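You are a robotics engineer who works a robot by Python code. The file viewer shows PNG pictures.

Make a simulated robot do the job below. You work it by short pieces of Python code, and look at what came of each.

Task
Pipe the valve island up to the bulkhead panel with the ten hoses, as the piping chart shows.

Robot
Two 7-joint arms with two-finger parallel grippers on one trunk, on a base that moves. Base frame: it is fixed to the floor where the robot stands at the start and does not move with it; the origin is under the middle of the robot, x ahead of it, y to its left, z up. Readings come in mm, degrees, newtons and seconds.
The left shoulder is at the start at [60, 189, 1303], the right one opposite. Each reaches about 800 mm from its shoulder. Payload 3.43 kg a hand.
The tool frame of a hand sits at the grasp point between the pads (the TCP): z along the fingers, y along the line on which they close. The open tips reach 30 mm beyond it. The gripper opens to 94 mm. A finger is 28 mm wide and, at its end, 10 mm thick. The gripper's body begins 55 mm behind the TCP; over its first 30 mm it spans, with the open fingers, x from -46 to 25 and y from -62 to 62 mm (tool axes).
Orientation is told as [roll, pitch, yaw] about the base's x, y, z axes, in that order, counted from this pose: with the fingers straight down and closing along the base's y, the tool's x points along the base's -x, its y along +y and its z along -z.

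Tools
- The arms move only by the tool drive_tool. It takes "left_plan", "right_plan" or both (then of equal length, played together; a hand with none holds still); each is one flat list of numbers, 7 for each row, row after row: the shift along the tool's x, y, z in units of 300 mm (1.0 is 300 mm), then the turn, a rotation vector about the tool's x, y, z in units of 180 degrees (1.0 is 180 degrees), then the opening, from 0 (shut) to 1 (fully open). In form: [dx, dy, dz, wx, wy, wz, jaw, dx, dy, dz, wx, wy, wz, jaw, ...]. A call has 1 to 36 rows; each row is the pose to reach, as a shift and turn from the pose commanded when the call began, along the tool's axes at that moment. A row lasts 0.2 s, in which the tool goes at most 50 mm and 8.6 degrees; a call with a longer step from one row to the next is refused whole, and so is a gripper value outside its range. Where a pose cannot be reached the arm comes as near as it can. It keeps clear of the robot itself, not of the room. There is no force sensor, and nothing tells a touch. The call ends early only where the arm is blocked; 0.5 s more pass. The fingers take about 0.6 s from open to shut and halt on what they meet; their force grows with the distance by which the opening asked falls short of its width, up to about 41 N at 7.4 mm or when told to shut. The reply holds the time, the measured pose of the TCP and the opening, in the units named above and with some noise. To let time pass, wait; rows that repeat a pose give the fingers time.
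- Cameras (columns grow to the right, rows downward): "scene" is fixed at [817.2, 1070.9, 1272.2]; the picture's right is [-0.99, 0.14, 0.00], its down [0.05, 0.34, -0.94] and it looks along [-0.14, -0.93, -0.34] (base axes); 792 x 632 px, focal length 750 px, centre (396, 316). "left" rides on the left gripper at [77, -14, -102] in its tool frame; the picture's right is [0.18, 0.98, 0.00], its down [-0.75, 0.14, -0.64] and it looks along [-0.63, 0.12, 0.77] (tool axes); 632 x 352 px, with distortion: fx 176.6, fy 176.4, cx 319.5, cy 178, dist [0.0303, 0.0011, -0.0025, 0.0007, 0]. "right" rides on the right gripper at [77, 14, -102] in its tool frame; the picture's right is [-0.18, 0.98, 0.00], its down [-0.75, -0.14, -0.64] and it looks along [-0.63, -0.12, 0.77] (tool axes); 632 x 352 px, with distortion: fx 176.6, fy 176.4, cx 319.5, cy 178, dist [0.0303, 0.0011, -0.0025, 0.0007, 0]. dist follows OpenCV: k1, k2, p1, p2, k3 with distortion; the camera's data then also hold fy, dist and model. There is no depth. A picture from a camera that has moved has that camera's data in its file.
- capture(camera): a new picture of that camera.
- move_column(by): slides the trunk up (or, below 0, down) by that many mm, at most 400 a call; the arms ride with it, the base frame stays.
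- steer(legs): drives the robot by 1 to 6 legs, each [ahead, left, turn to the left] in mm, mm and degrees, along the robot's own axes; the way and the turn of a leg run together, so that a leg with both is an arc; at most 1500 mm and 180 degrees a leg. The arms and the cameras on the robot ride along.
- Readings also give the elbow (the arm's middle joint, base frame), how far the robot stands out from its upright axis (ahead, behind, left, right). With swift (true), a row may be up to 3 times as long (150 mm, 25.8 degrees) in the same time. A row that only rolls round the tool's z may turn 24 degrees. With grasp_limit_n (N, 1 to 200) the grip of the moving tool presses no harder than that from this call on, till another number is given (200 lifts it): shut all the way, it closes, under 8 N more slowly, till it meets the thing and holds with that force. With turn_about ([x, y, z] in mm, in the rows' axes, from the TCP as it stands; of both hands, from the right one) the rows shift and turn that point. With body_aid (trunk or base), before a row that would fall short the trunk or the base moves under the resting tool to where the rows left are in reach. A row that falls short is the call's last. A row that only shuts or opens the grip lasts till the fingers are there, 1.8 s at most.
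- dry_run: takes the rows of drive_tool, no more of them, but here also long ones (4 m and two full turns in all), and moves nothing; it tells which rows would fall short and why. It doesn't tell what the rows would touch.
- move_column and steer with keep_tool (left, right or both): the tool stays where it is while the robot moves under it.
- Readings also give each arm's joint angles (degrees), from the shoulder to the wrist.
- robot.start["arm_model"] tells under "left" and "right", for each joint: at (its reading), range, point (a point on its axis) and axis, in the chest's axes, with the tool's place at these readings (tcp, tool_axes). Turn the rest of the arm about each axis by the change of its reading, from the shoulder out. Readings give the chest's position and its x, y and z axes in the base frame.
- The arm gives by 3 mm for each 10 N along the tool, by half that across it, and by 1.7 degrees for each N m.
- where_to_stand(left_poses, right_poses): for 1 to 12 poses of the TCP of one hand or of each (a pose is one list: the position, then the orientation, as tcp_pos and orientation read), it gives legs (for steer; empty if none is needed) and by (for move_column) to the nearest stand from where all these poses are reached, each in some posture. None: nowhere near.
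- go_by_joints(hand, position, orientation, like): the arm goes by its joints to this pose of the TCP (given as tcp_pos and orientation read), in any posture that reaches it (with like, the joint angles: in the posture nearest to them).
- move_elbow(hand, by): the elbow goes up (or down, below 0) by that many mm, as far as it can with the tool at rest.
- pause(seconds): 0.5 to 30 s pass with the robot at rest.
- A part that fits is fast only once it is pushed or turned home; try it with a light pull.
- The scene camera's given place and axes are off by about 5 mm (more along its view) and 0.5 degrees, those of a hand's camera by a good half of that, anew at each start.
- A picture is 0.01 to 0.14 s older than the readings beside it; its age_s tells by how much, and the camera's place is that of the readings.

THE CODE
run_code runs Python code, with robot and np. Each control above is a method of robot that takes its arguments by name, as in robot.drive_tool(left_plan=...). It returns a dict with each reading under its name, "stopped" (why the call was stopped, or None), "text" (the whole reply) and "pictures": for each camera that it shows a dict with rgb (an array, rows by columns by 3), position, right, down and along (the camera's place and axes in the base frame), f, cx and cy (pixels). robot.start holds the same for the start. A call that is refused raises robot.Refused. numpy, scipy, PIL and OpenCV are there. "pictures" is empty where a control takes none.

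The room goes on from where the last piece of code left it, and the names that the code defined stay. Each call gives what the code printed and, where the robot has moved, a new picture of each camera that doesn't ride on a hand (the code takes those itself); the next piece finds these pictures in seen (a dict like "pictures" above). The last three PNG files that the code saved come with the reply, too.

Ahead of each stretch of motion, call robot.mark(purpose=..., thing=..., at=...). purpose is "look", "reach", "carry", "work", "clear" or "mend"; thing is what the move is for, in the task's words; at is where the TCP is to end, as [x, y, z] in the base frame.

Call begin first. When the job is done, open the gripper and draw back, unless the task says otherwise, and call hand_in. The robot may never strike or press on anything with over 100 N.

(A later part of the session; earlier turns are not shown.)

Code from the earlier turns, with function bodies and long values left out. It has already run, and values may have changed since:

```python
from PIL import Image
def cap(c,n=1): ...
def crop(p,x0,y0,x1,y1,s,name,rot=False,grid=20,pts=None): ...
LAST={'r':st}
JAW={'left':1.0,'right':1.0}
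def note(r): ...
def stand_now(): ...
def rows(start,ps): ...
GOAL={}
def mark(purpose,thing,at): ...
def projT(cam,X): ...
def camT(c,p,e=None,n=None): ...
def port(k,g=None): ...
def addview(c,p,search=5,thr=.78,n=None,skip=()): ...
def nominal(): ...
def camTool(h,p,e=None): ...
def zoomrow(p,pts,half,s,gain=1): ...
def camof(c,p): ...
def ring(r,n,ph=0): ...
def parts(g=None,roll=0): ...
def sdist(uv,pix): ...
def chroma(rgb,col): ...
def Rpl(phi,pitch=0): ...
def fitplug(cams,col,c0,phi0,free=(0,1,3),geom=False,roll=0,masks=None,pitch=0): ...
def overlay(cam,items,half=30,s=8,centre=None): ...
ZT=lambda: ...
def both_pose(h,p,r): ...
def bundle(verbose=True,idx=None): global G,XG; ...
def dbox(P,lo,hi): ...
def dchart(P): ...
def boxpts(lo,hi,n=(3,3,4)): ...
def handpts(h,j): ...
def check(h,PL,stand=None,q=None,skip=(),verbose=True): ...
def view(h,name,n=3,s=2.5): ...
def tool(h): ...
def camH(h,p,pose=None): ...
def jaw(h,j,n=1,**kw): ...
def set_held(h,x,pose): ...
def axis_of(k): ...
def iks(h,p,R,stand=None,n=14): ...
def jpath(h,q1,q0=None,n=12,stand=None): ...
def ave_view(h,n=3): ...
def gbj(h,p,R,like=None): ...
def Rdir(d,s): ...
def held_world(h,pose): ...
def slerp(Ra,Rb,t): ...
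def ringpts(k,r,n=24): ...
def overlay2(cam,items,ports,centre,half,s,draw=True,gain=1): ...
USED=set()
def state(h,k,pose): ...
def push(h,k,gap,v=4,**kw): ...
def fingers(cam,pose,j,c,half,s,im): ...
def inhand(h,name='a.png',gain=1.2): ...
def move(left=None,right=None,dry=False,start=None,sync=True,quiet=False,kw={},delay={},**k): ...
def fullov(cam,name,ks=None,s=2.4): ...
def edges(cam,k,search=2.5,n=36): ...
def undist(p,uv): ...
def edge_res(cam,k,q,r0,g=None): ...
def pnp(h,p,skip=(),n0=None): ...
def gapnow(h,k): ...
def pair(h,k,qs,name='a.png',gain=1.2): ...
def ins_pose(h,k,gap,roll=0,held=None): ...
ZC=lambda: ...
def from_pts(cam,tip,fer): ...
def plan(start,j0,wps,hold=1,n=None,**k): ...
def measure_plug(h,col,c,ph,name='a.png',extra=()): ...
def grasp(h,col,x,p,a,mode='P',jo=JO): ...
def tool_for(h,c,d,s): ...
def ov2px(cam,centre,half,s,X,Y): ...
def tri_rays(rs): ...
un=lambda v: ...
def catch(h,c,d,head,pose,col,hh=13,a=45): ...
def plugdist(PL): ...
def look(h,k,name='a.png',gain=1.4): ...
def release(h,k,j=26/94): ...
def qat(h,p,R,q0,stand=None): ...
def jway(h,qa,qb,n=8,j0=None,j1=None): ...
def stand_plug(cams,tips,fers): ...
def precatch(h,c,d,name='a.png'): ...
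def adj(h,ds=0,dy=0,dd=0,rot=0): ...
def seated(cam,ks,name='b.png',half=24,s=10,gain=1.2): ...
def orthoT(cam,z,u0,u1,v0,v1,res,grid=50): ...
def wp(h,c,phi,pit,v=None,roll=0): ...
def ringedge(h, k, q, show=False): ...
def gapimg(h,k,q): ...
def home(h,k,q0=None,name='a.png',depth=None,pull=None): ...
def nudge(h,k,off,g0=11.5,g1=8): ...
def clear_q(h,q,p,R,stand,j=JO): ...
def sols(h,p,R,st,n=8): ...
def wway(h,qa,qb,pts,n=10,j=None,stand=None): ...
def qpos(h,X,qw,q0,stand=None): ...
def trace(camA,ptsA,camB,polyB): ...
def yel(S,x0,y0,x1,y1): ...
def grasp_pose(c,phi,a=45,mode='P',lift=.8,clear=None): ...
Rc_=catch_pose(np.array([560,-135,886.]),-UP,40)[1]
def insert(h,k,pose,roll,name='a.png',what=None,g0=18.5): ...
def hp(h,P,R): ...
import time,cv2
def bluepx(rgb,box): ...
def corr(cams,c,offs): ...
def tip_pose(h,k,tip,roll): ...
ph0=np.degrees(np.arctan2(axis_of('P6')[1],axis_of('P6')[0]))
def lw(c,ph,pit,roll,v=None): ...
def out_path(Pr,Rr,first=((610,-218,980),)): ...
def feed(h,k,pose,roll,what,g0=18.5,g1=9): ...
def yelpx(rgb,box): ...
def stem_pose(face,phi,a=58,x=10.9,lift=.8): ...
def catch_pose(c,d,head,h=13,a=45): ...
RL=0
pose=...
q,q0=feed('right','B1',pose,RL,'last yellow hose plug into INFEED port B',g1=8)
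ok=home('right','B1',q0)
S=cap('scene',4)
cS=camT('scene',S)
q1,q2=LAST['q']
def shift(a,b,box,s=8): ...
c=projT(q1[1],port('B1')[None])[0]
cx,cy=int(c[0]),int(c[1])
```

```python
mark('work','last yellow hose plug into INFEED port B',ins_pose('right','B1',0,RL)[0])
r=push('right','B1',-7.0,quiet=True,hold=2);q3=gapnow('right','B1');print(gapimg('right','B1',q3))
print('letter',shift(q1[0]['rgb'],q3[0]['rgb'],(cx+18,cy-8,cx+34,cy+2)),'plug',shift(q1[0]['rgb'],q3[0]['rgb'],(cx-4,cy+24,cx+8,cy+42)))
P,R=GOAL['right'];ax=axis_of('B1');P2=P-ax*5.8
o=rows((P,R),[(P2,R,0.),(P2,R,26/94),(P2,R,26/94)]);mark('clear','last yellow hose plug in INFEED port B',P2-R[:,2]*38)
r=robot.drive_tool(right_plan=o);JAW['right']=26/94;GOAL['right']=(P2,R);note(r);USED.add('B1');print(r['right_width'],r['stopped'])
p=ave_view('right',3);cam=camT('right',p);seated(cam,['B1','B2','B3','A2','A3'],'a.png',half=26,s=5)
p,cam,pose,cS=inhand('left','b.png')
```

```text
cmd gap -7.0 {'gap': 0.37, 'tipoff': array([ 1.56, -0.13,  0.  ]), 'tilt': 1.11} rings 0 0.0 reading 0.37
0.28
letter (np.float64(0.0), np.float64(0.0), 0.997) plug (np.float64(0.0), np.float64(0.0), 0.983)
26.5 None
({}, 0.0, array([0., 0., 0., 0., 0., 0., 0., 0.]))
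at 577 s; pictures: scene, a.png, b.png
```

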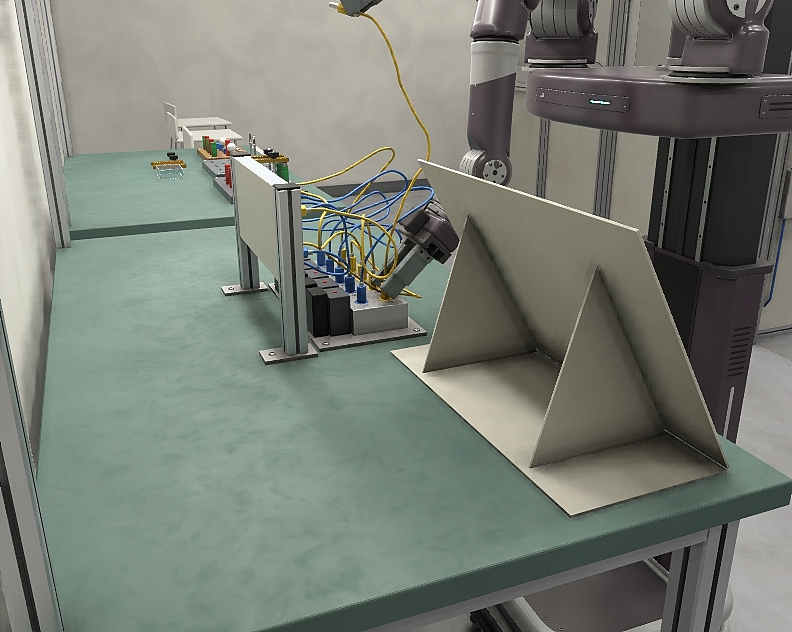

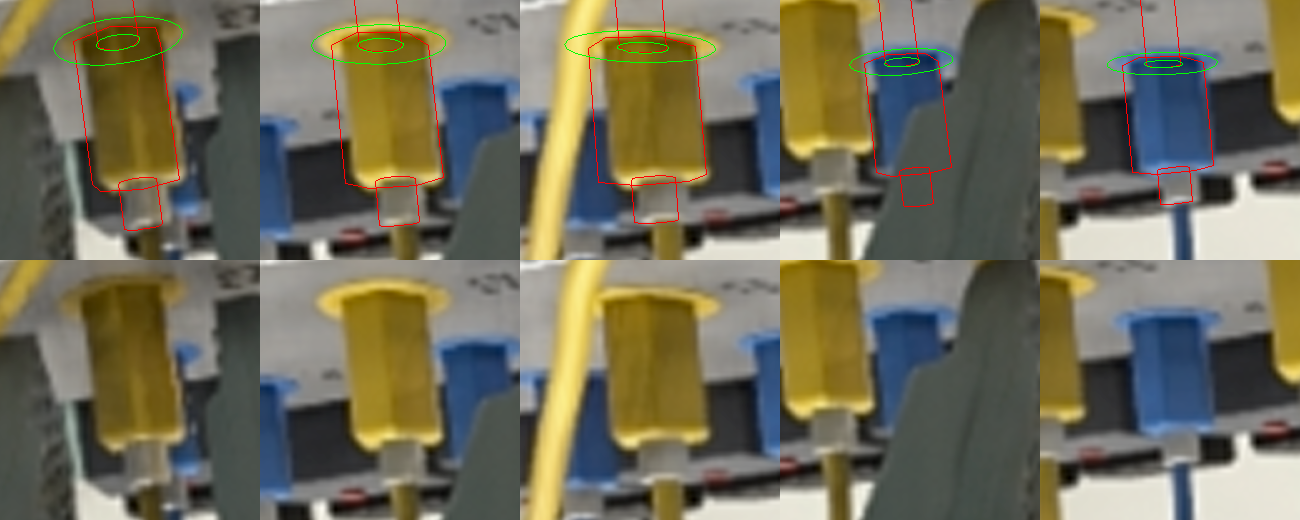

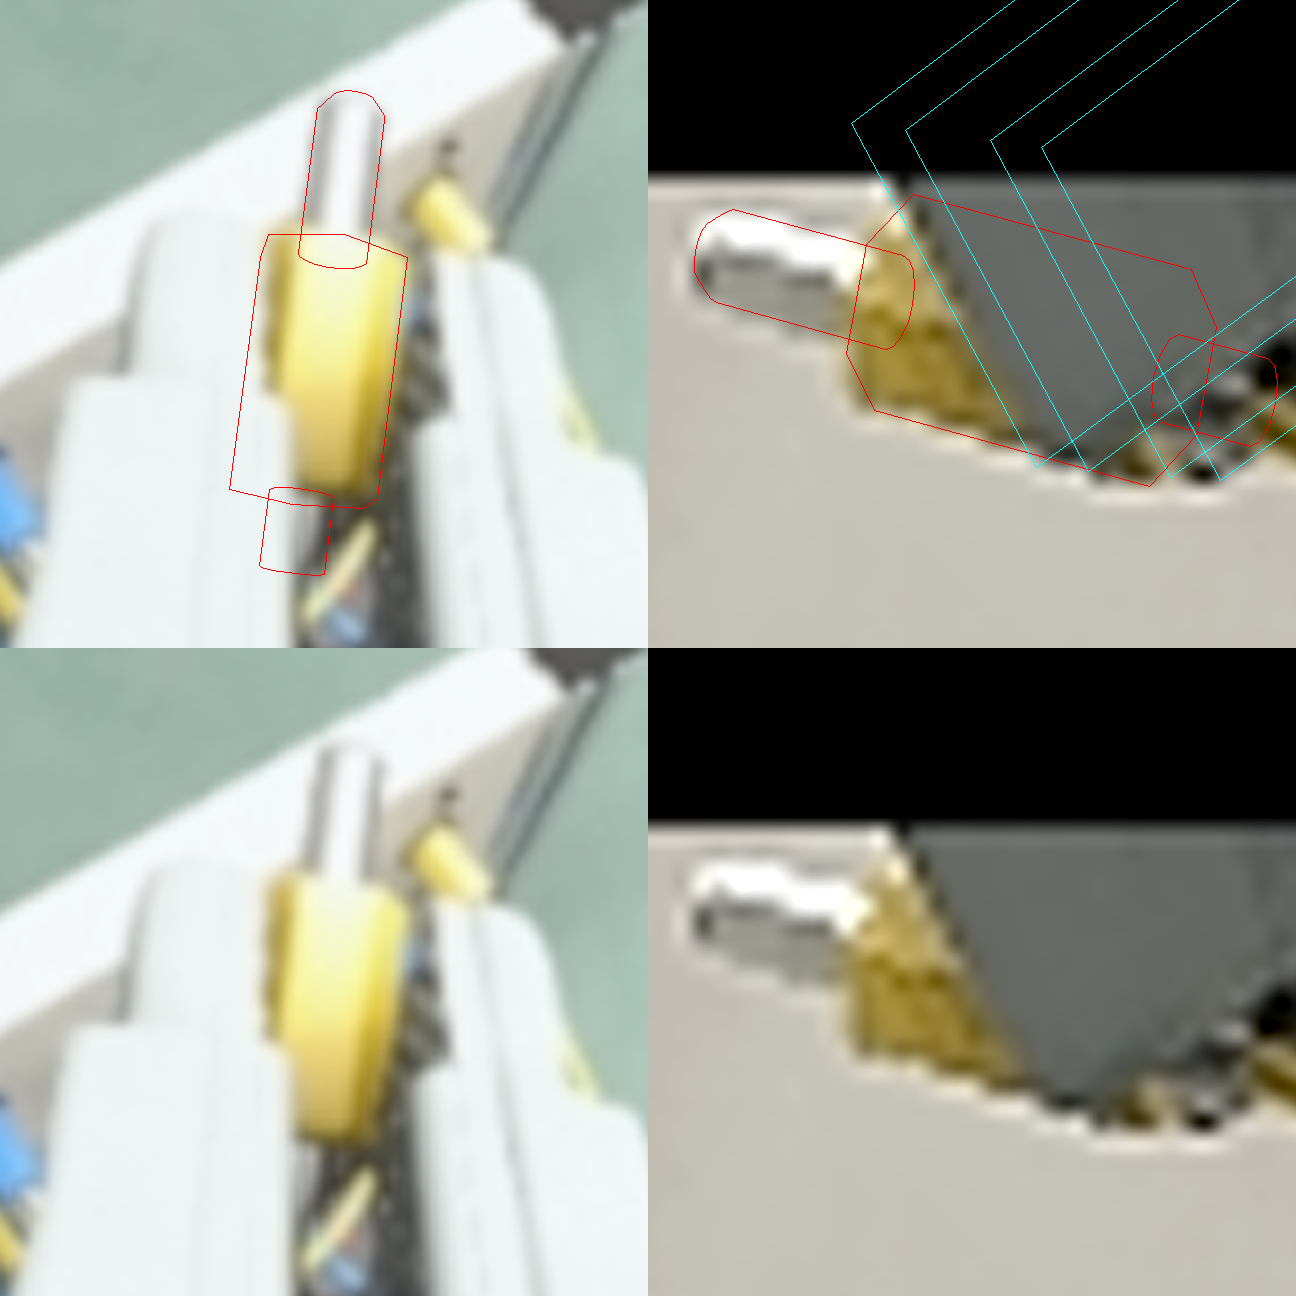

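```python
qa=np.array(LAST['r']['left_joint angles'],float);st=stand_now();print(qa,st,port('P8'))
RR=-22
Pf,Rf=ins_pose('left','P8',32,RR);cf=held_world('left',(Pf,Rf))[0];print(cf)
W1=[lw((735,-200,1250),-25,8,-10),lw((762,-219,1150),-5,2,RR),lw((766,-220,1095),ph0,0,RR,30)]
W2=[lw((767,-222,1045),ph0,0,RR,25),lw((767,-234,1015),ph0,0,RR,20),(Pf,Rf,0.,15)]
W3=[(*ins_pose('left','P8',-6,RR),0.,15)]
Pr,Rr=GOAL['right']
WR=[(Pr-Rr[:,2]*36,Rr,26/94,25),((590,-160,965),Rr,26/94),((535,-200,975),slerp(Rr,Rc_,.5),30/94),((516,-290,990),slerp(Rr,Rc_,.8),40/94),((514,-345,1020),slerp(Rr,Rc_,.8),45/94)]
PL=move(left=W1+W2+W3,right=WR,dry=True,smooth=2,sync=False,delay={'left':7})
qs=check('left',PL['left']);print(np.round(qs[6::2]).astype(int));qs=check('right',PL['right']);print(np.round(qs[::4]).astype(int))
print([round(np.linalg.norm(a[0]-b[0])) for a,b in zip(PL['left'],PL['right'])])
print([round(np.linalg.norm(held_world('left',a[:2])[0]-(port('B1')+[0,0,11.5]))) for a in PL['left']])
```

```text
[  -8.2   -7.    40.1  101.1  -74.8  -29.4 -126.7] (np.float64(188.25695042860207), np.float64(-189.49081934310922), -0.3000000000000007, 1324.5) [ 811.76 -248.    988.93]
[ 768.26 -248.37  988.93]
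26 rows: every row is in reach
left ik worst 0.3 end q [ -25   47   62   38   15  -16 -161] near: [(('fing', 'panel'), -4, 24)]
[[  -8   -7   41  101  -75  -30 -127]
 [ -11   -5   43   99  -67  -25 -127]
 [ -16   -1   51   89  -48  -17 -128]
 [ -20    4   65   72  -22  -13 -138]
 [ -23   11   73   59    6  -13 -155]
 [ -24   21   73   54   11  -17 -158]
 [ -25   30   72   49   12  -20 -158]
 [ -27   38   69   44   15  -21 -160]
 [ -26   44   65   40   15  -18 -161]
 [ -25   47   62   38   15  -16 -161]]
right ik worst 0.3 end q [ 16  25  68 110 -37 -62 -19] near: [(('fing', 'block'), 7, 0)]
[[-42  56  44  73  47 -40  -7]
 [-45  40  60  90  29 -53   7]
 [  3  28  70 106 -26 -66 -15]
 [ 16  25  68 110 -37 -62 -19]
 [ 16  25  68 110 -37 -62 -19]
 [ 16  25  68 110 -37 -62 -19]
 [ 16  25  68 110 -37 -62 -19]]
[384, 375, 370, 373, 378, 382, 386, 388, 380, 365, 349, 331, 314, 301, 289, 280, 274, 268, 263, 259, 259, 266, 278, 288, 291, 291]
[394, 394, 394, 394, 394, 394, 394, 389, 375, 355, 331, 305, 278, 253, 228, 207, 189, 175, 166, 162, 161, 166, 175, 183, 185, 185]
at 577 s; pictures: scene
```

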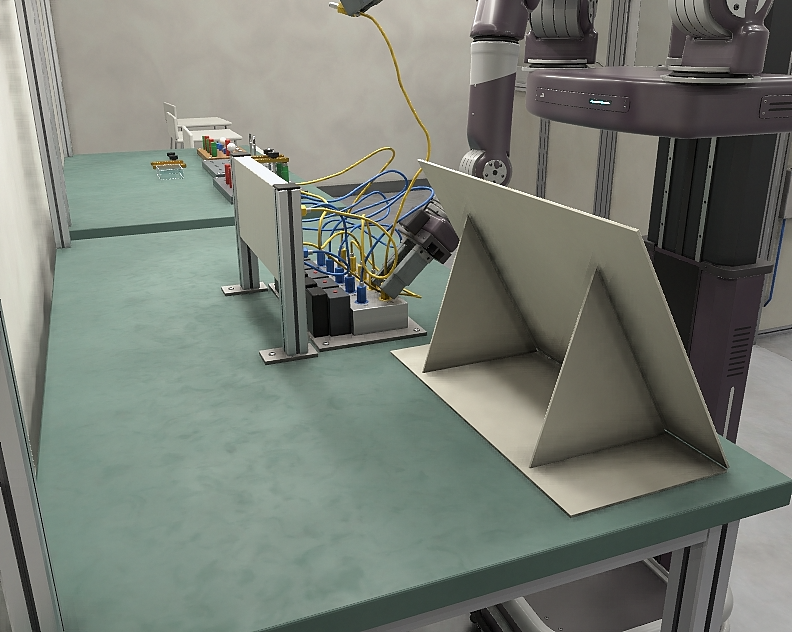

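```python
mark('carry','last yellow hose plug to panel port 8',Pf)
r=move(left=W1,right=WR,smooth=2,sync=False,delay={'left':6},start={'left':GOAL['left'],'right':GOAL['right']},hold=2)
p,cam,pose,cS=inhand('left','a.png');S=cS[2];crop(S,280,120,450,320,5.5,'b.png',grid=10);crop(p,220,90,440,240,6,'c.png')
```

```text
left t 581.5 rows 18 err [-0.51 -0.59  0.03] ang 0.32 w 13.4 q [ -24   15   72   57   14  -14 -161]
right t 581.5 rows 18 err [ 0.44 -0.46 -0.81] ang 0.38 w 44.5 q [ 17  25  67 110 -38 -61 -19]
({}, 0.0, array([0., 0., 0., 0., 0., 0., 0., 0.]))
at 581 s; pictures: scene, a.png, b.png, c.png
```

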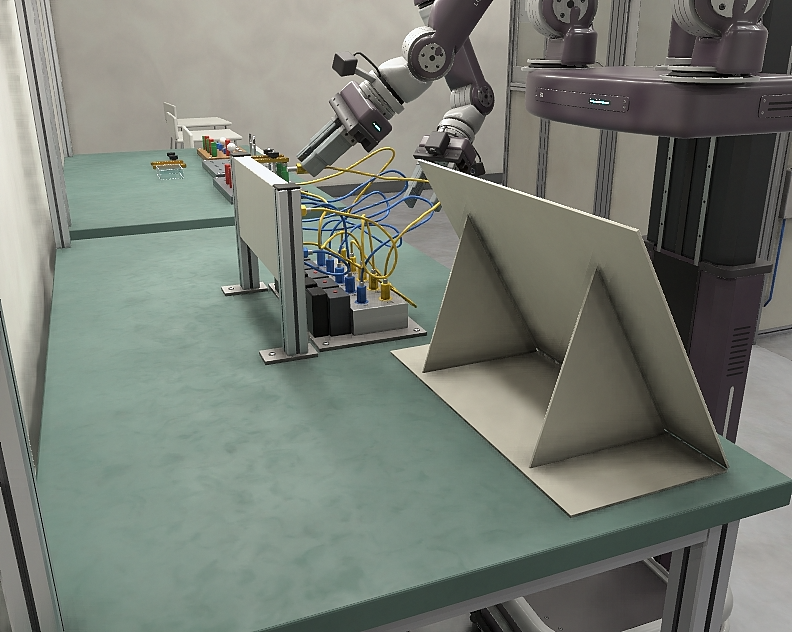

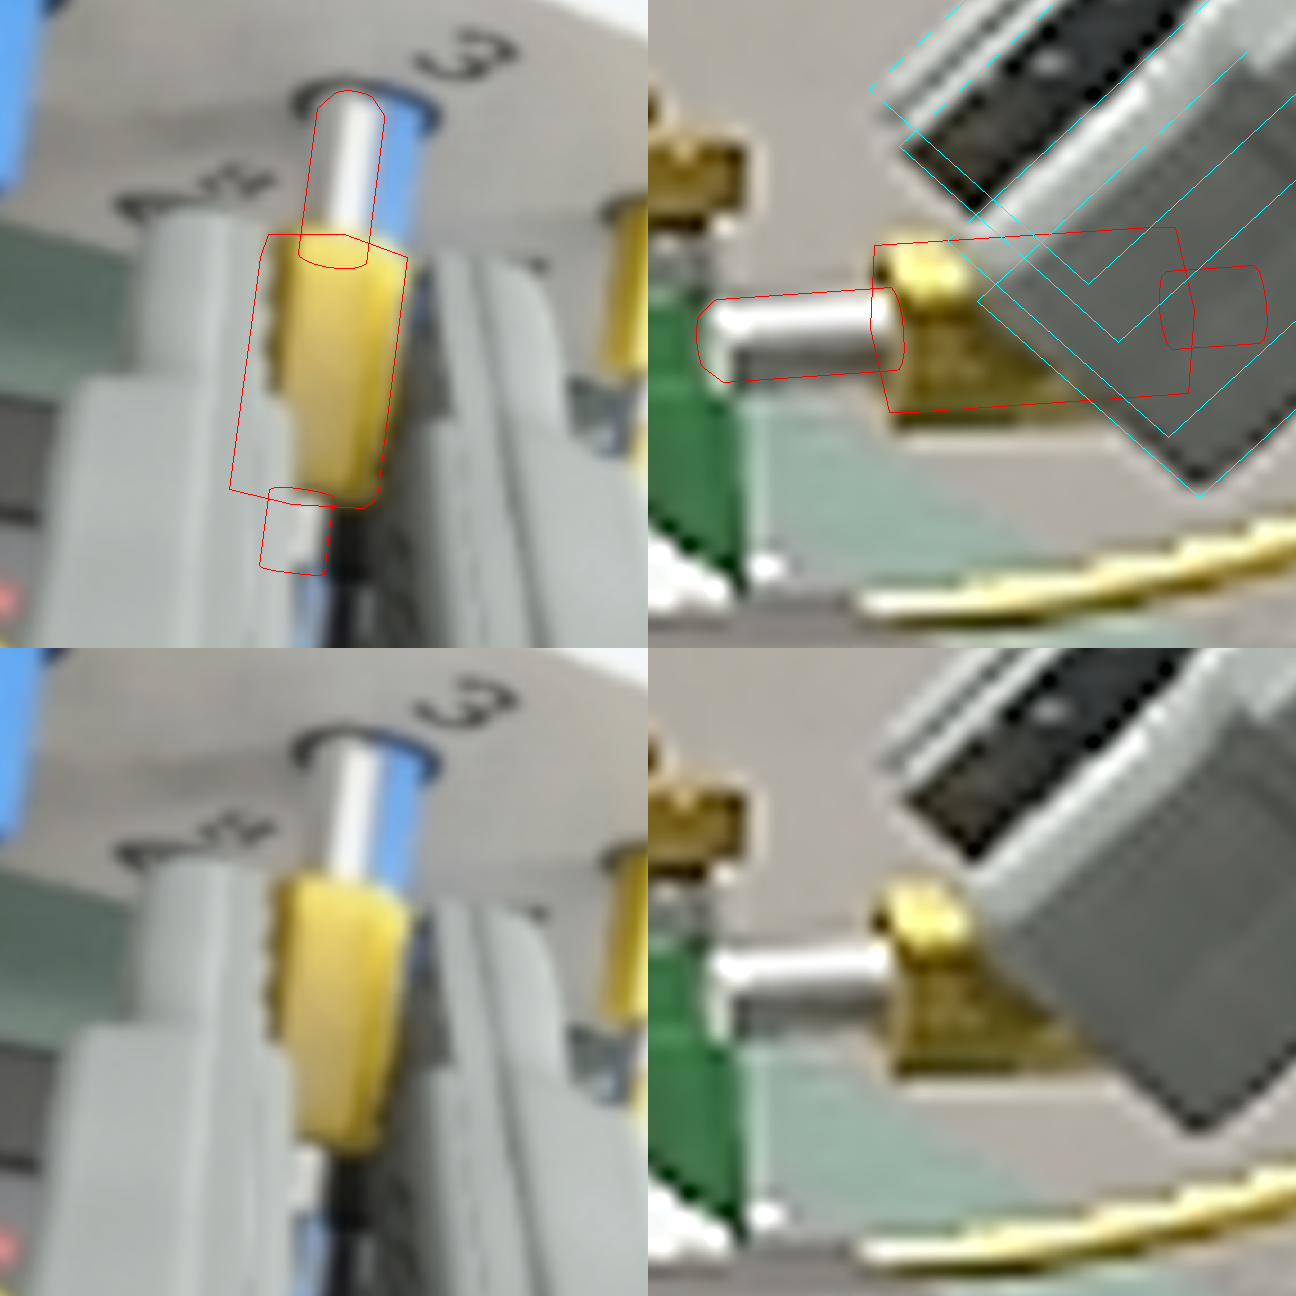

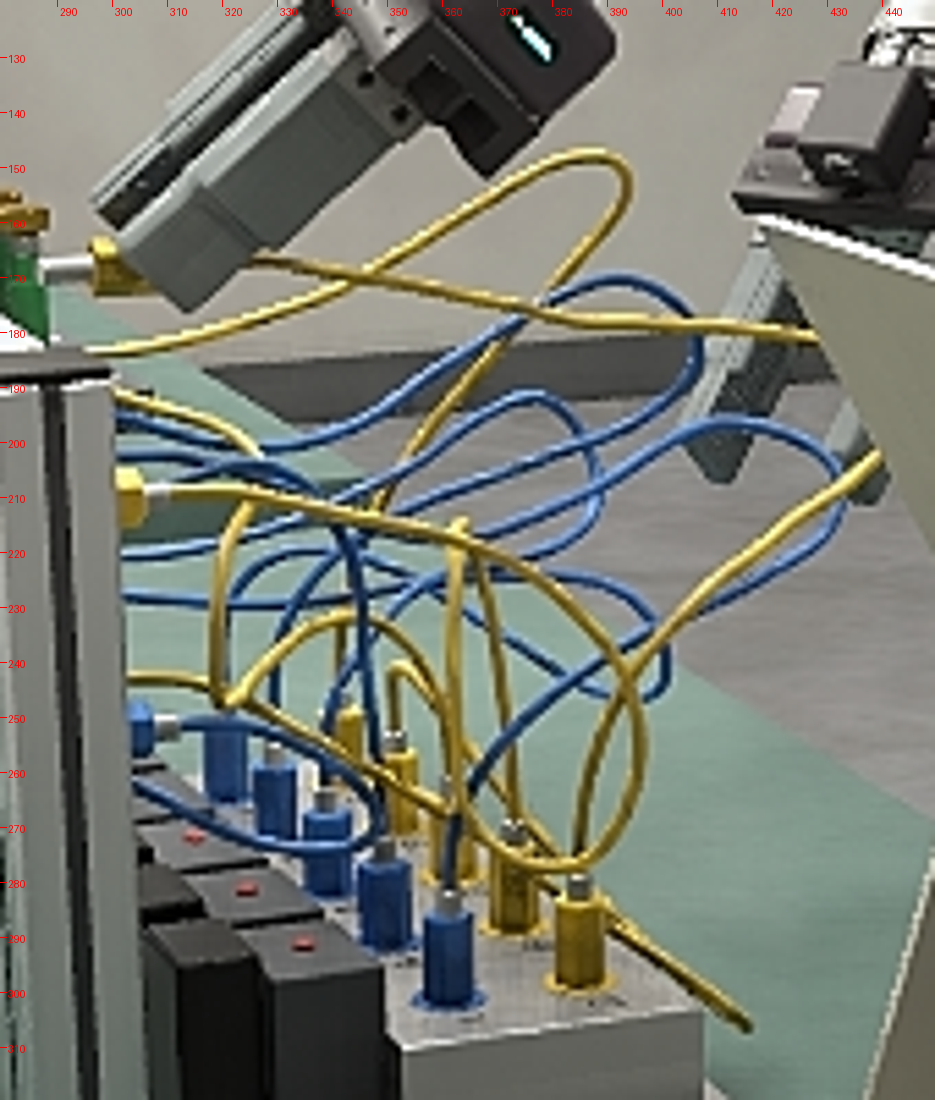

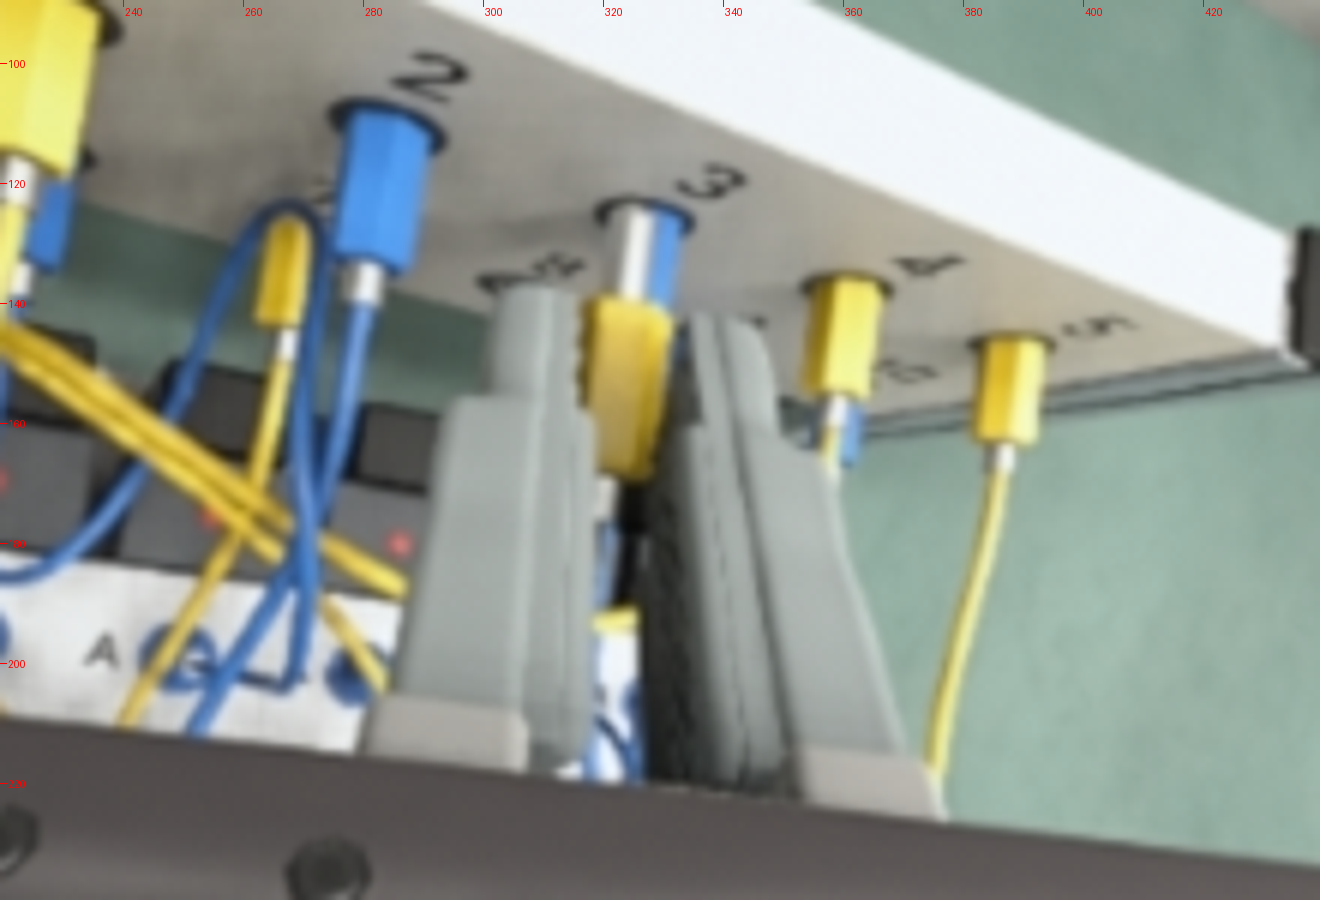

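```python
seated(cam,['P2','P4','P5','P7'],'c.png',half=18,s=9)
PL=move(left=W2,dry=True,smooth=1.5,start={'left':GOAL['left']})
if PL['ok']:
    r=move(left=W2,smooth=1.5,start={'left':GOAL['left']},hold=2)
    p,cam,pose=look('left','P8');crop(p,220,80,440,240,6,'b.png')
    S=cap('scene',3);crop(S,280,150,450,320,5.5,'c.png',grid=10)
```

```text
9 rows: every row is in reach
left t 583.5 rows 10 err [-0.62 -0.44 -0.31] ang 0.46 w 13.4 q [ -28   40   68   45   16  -22 -161]
pnp ({'P8': 36}, 0.11, array([-0.73, -0.43, -0.11, -0.02,  0.04, -0.03,  0.  , -0.19]))
{'gap': 33.42, 'tipoff': array([ 0.01, -1.07, -0.21]), 'tilt': 0.39}
at 585 s; pictures: scene, a.png, b.png, c.png
```

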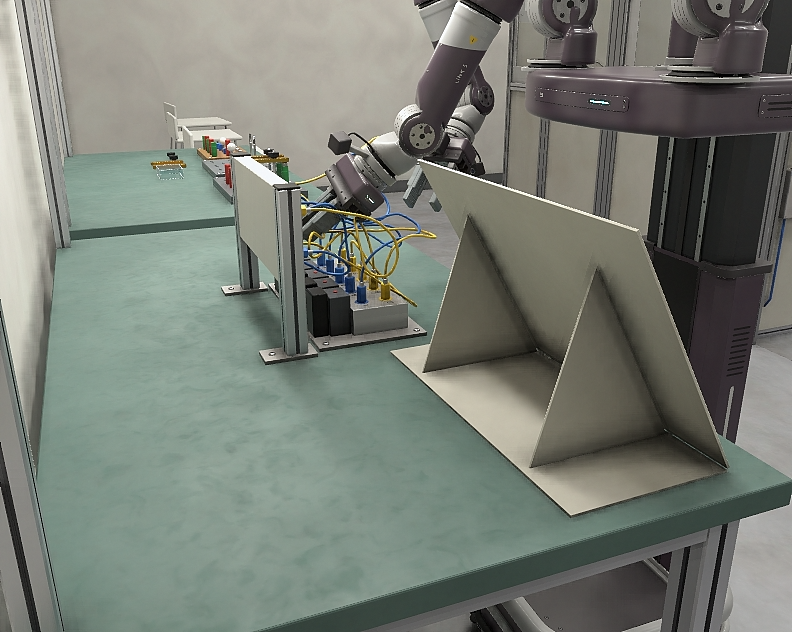

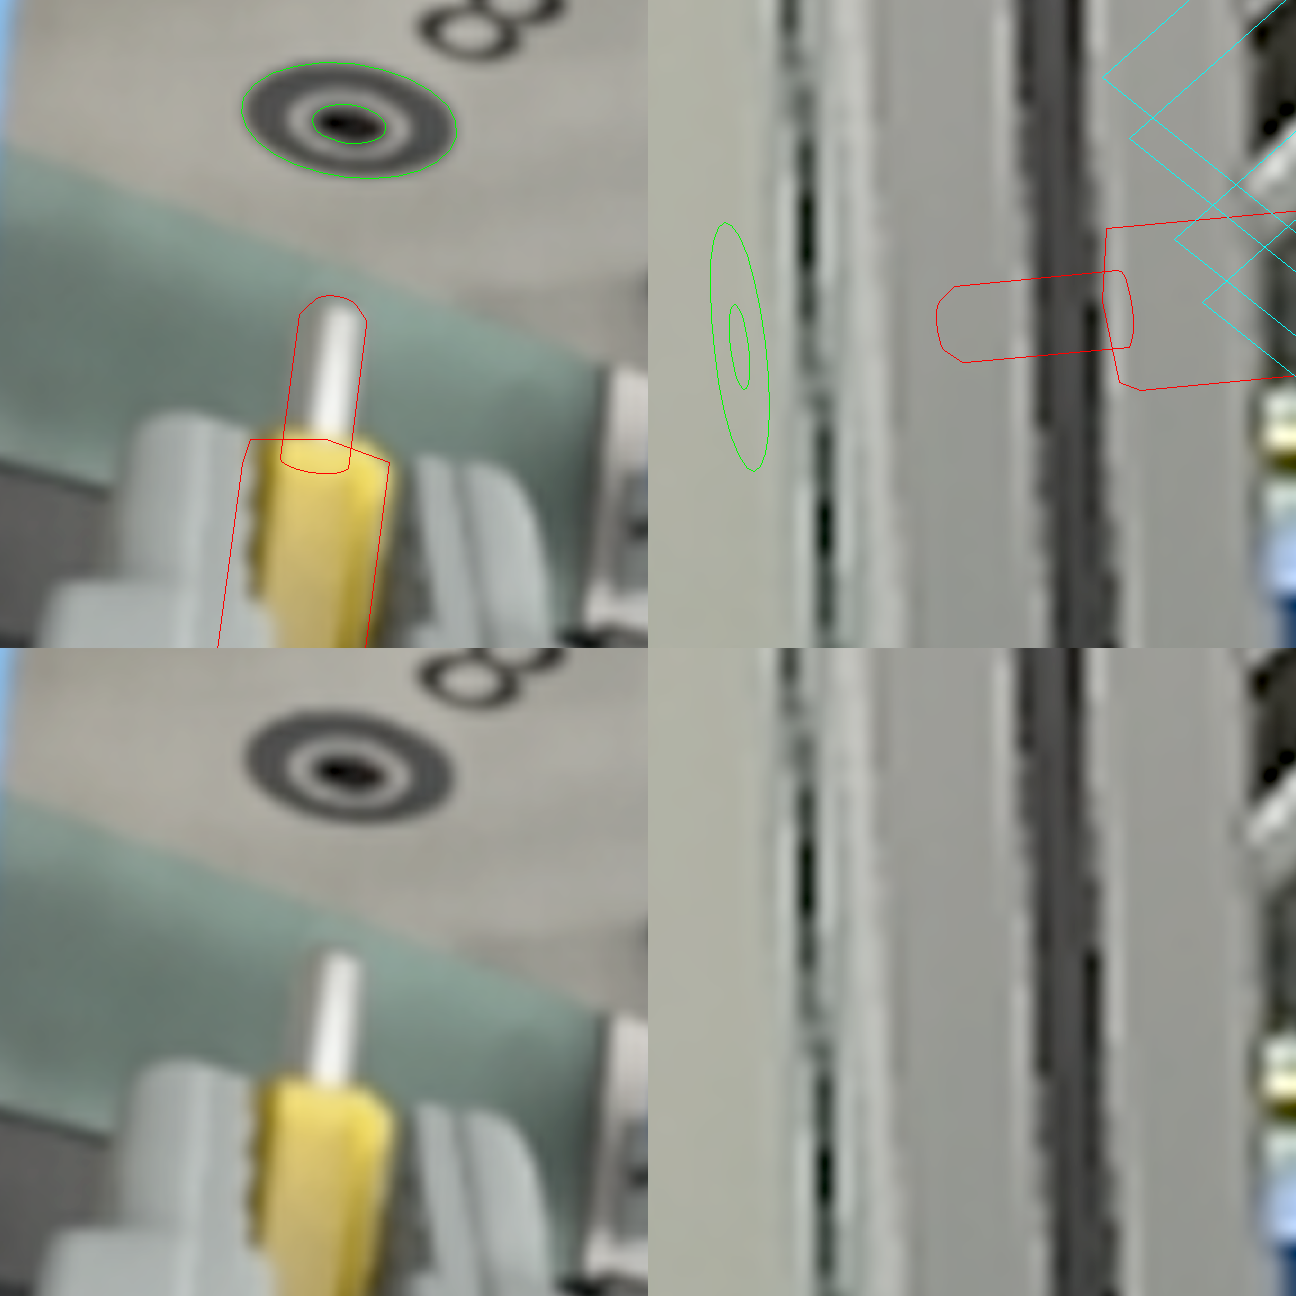

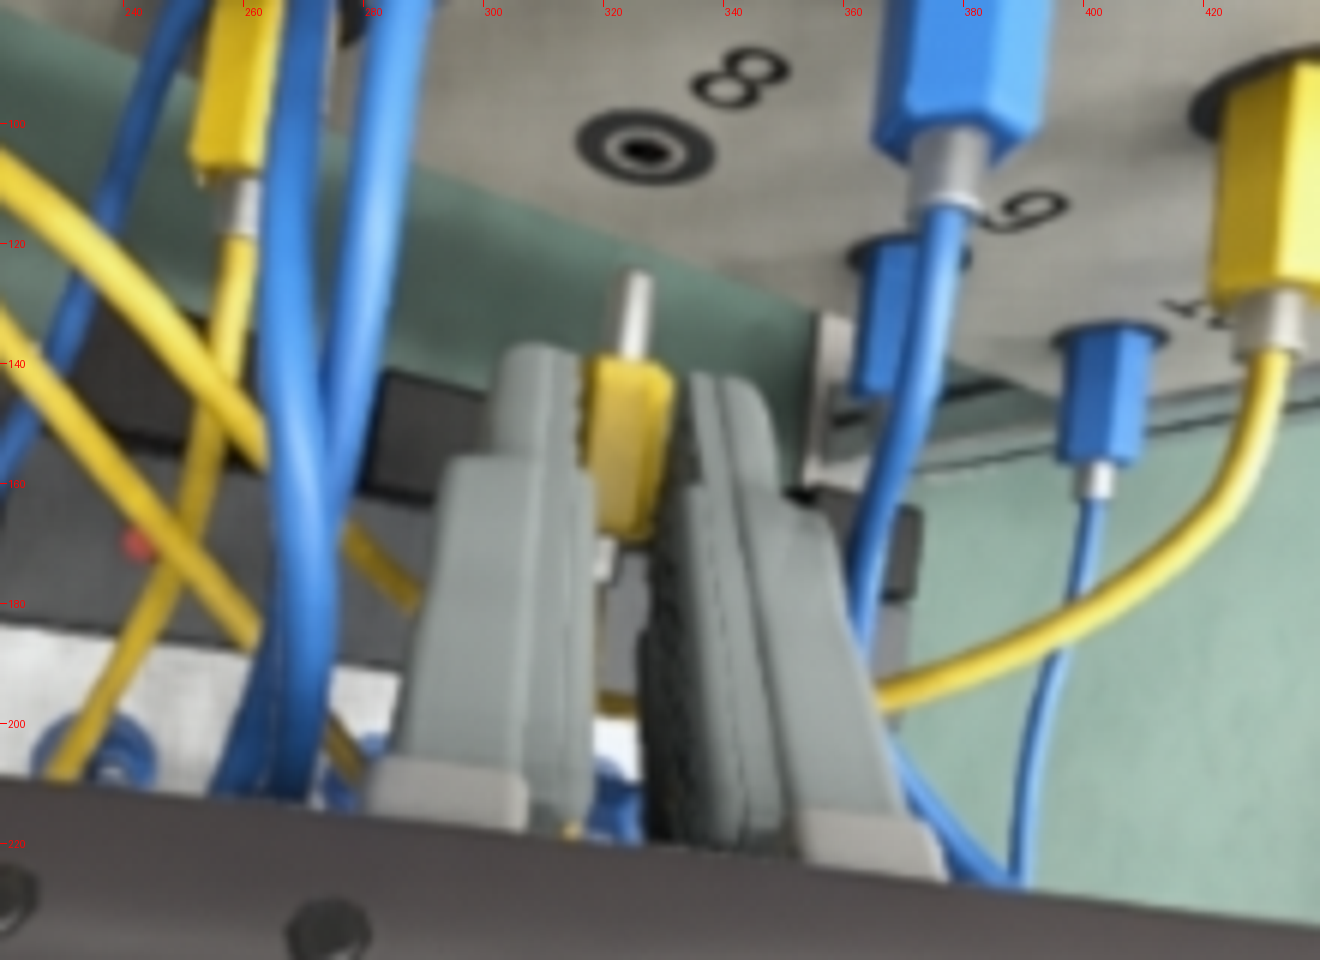

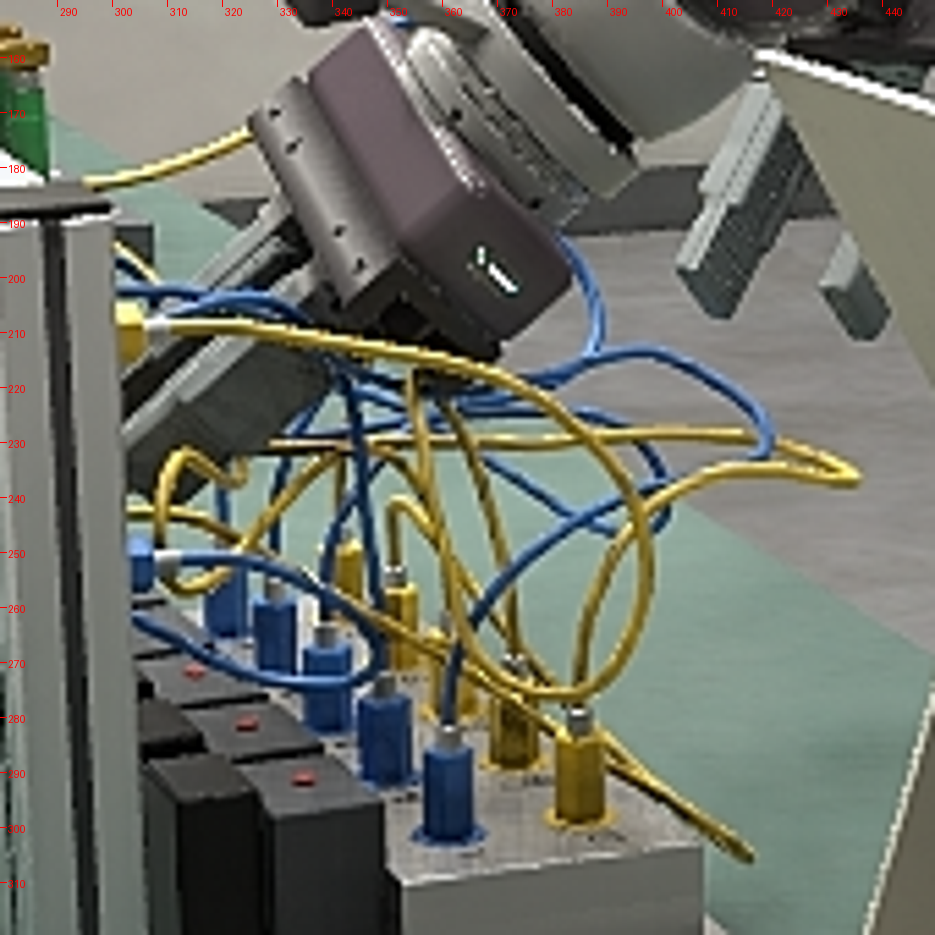

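```python
def plugclear(P,R,j,ks):
    w=j*47;g=lambda lo,hi:np.array([[a,b,c] for a in np.linspace(lo[0],hi[0],8) for b in np.linspace(lo[1],hi[1],5) for c in np.linspace(lo[2],hi[2],14)])
    f=np.r_[g([-14,w,0],[14,w+10,29.5]),g([-14,w,-55],[14,w+16,0])];f=np.r_[f,f*[1,-1,1]];b=g([-25,-50,-112],[25,50,-55]);out={}
    for nm,pts in(('fing',f),('body',b)):
        X=P+pts@R.T
        for k in ks:
            ax=axis_of(k);t=np.clip((port(k)-X)@ax,0,30.3);d=np.linalg.norm(X-(port(k)-np.outer(t,ax)),axis=1)-np.where(t>23.5,3.1,7.6);out[nm+k]=round(d.min())
    return out
Ph,Rh=ins_pose('left','P8',-1,RR)
print(plugclear(Ph,Rh,15.2/94,['P2','P3','P7','P9']),plugclear(Ph,Rh,24/94,['P2','P3','P7','P9']))
q,q0=feed('left','P8',pose,RR,'last yellow hose plug into panel port 8',g1=8)
pair('left','P8',(q,q0),'a.png');crop(q0[0],220,80,440,240,6,'b.png')
```

```text
{'fingP2': 20, 'fingP3': 7, 'fingP7': 21, 'fingP9': 25, 'bodyP2': 20, 'bodyP3': 30, 'bodyP7': 55, 'bodyP9': 83} {'fingP2': 20, 'fingP3': 7, 'fingP7': 17, 'fingP9': 21, 'bodyP2': 20, 'bodyP3': 30, 'bodyP7': 55, 'bodyP9': 83}
   cmd gap 18.5 {'gap': 16.64, 'tipoff': array([-0.01,  1.35,  0.66]), 'tilt': 0.21} rings 0 0.0 reading 16.64
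   cmd gap 8.0 {'gap': 8.08, 'tipoff': array([-0.01,  1.  ,  0.86]), 'tilt': 0.34} rings 0 0.0 reading 8.08
at 588 s; pictures: scene, a.png, b.png
```

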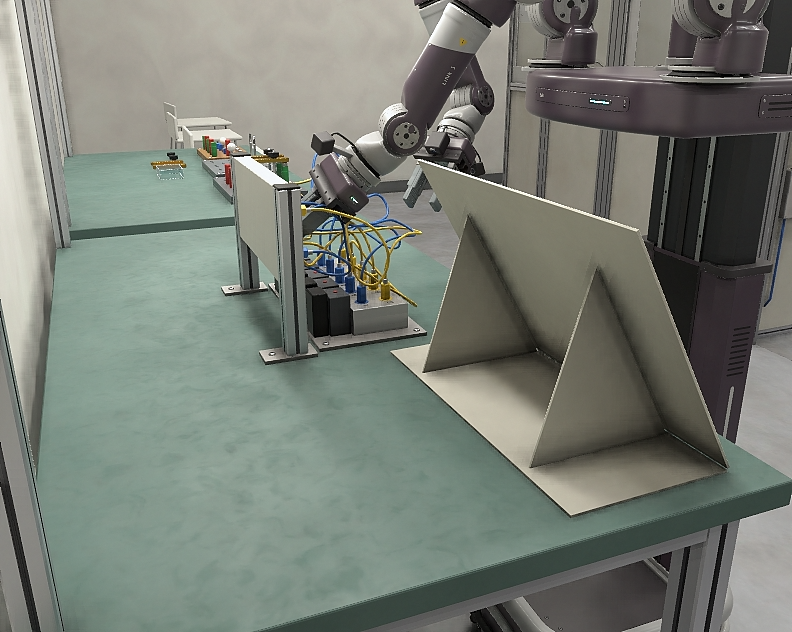

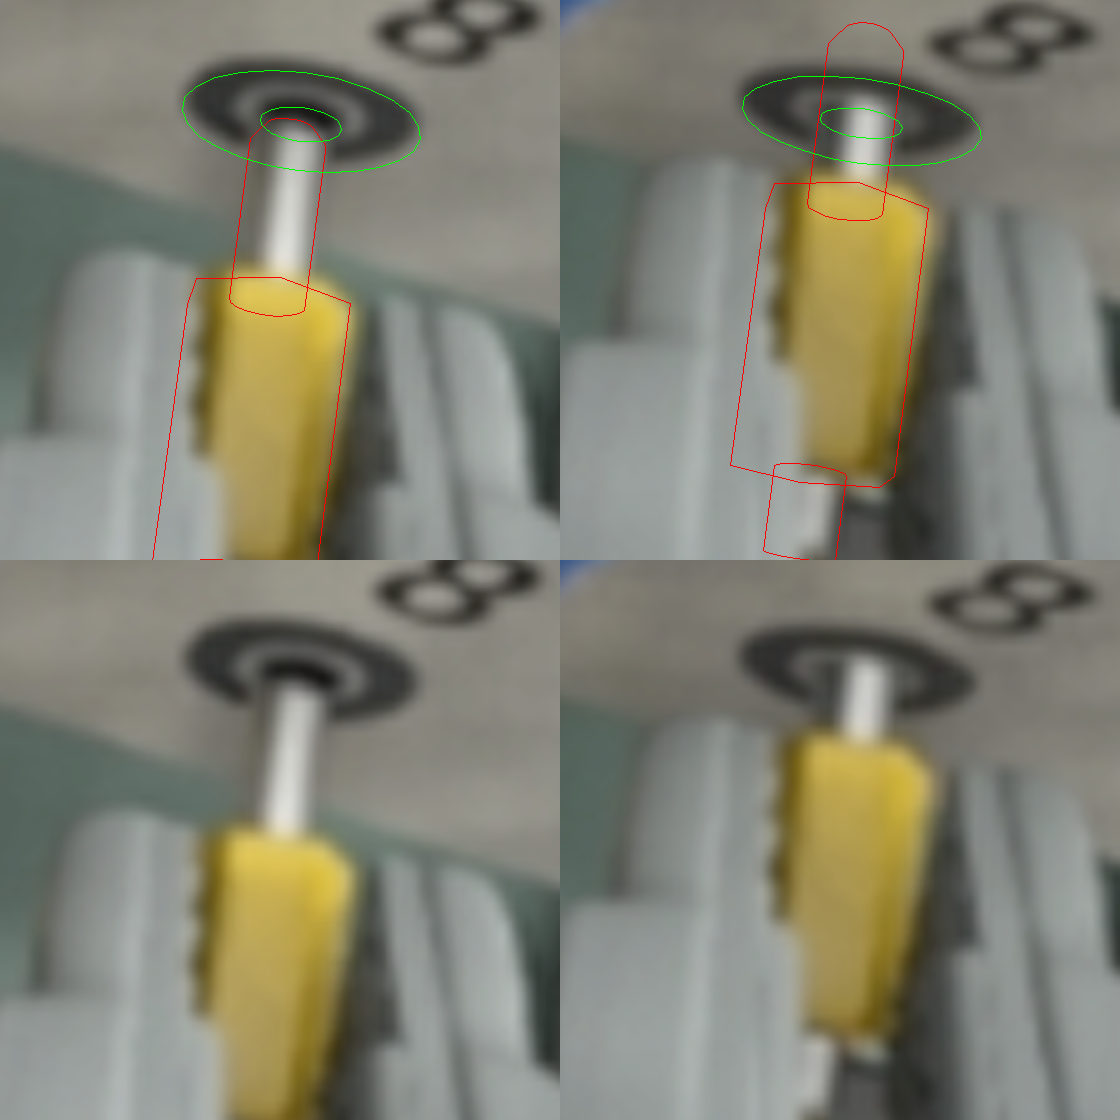

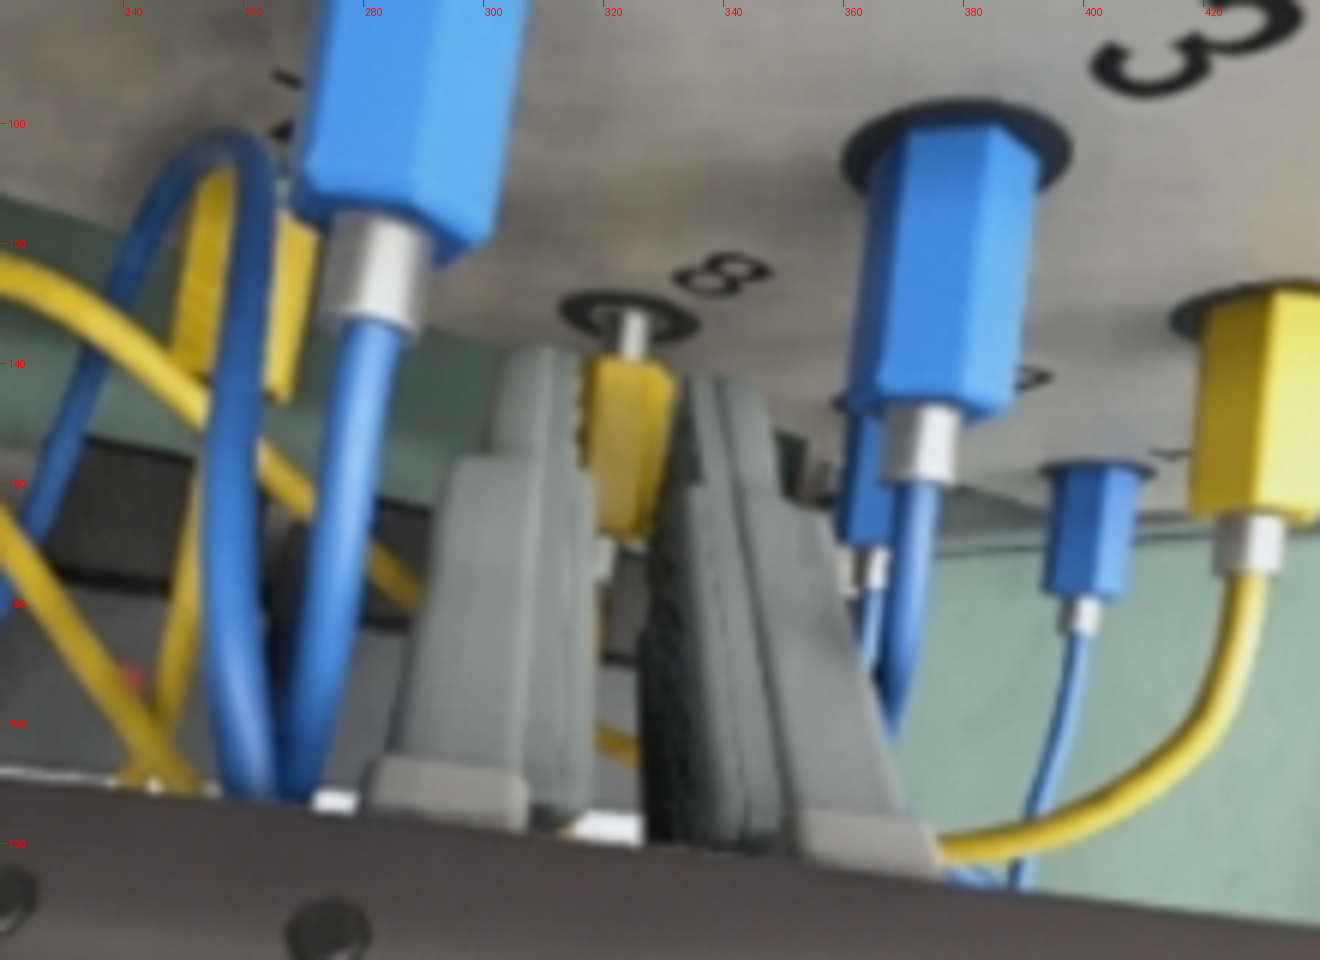

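```python
ok=home('left','P8',q0,depth=-5.8,pull=2.9);print(ok)
q1,q2=LAST['q'];c=projT(q1[1],port('P8')[None])[0];cx,cy=int(c[0]),int(c[1]);print(c)
print('digit',shift(q1[0]['rgb'],q2[0]['rgb'],(cx+6,cy-12,cx+26,cy-2)),'plug',shift(q1[0]['rgb'],q2[0]['rgb'],(cx-8,cy+24,cx+4,cy+40)))
```

```text
cmd gap -5.8 {'gap': 0.83, 'tipoff': array([-0.01,  1.03,  0.45]), 'tilt': 0.69} rings 0 0.0 reading 0.83
   cmd gap 3.73 {'gap': 0.57, 'tipoff': array([-0.01,  1.29,  1.24]), 'tilt': 0.29} rings 0 0.0 reading 0.57
pulled: moved -0.26 t 590.0 ring edge 
True
[324.05 141.82]
digit (np.float64(0.0), np.float64(-0.375), 0.991) plug (np.float64(0.0), np.float64(0.25), 0.992)
at 590 s; pictures: scene, a.png
```

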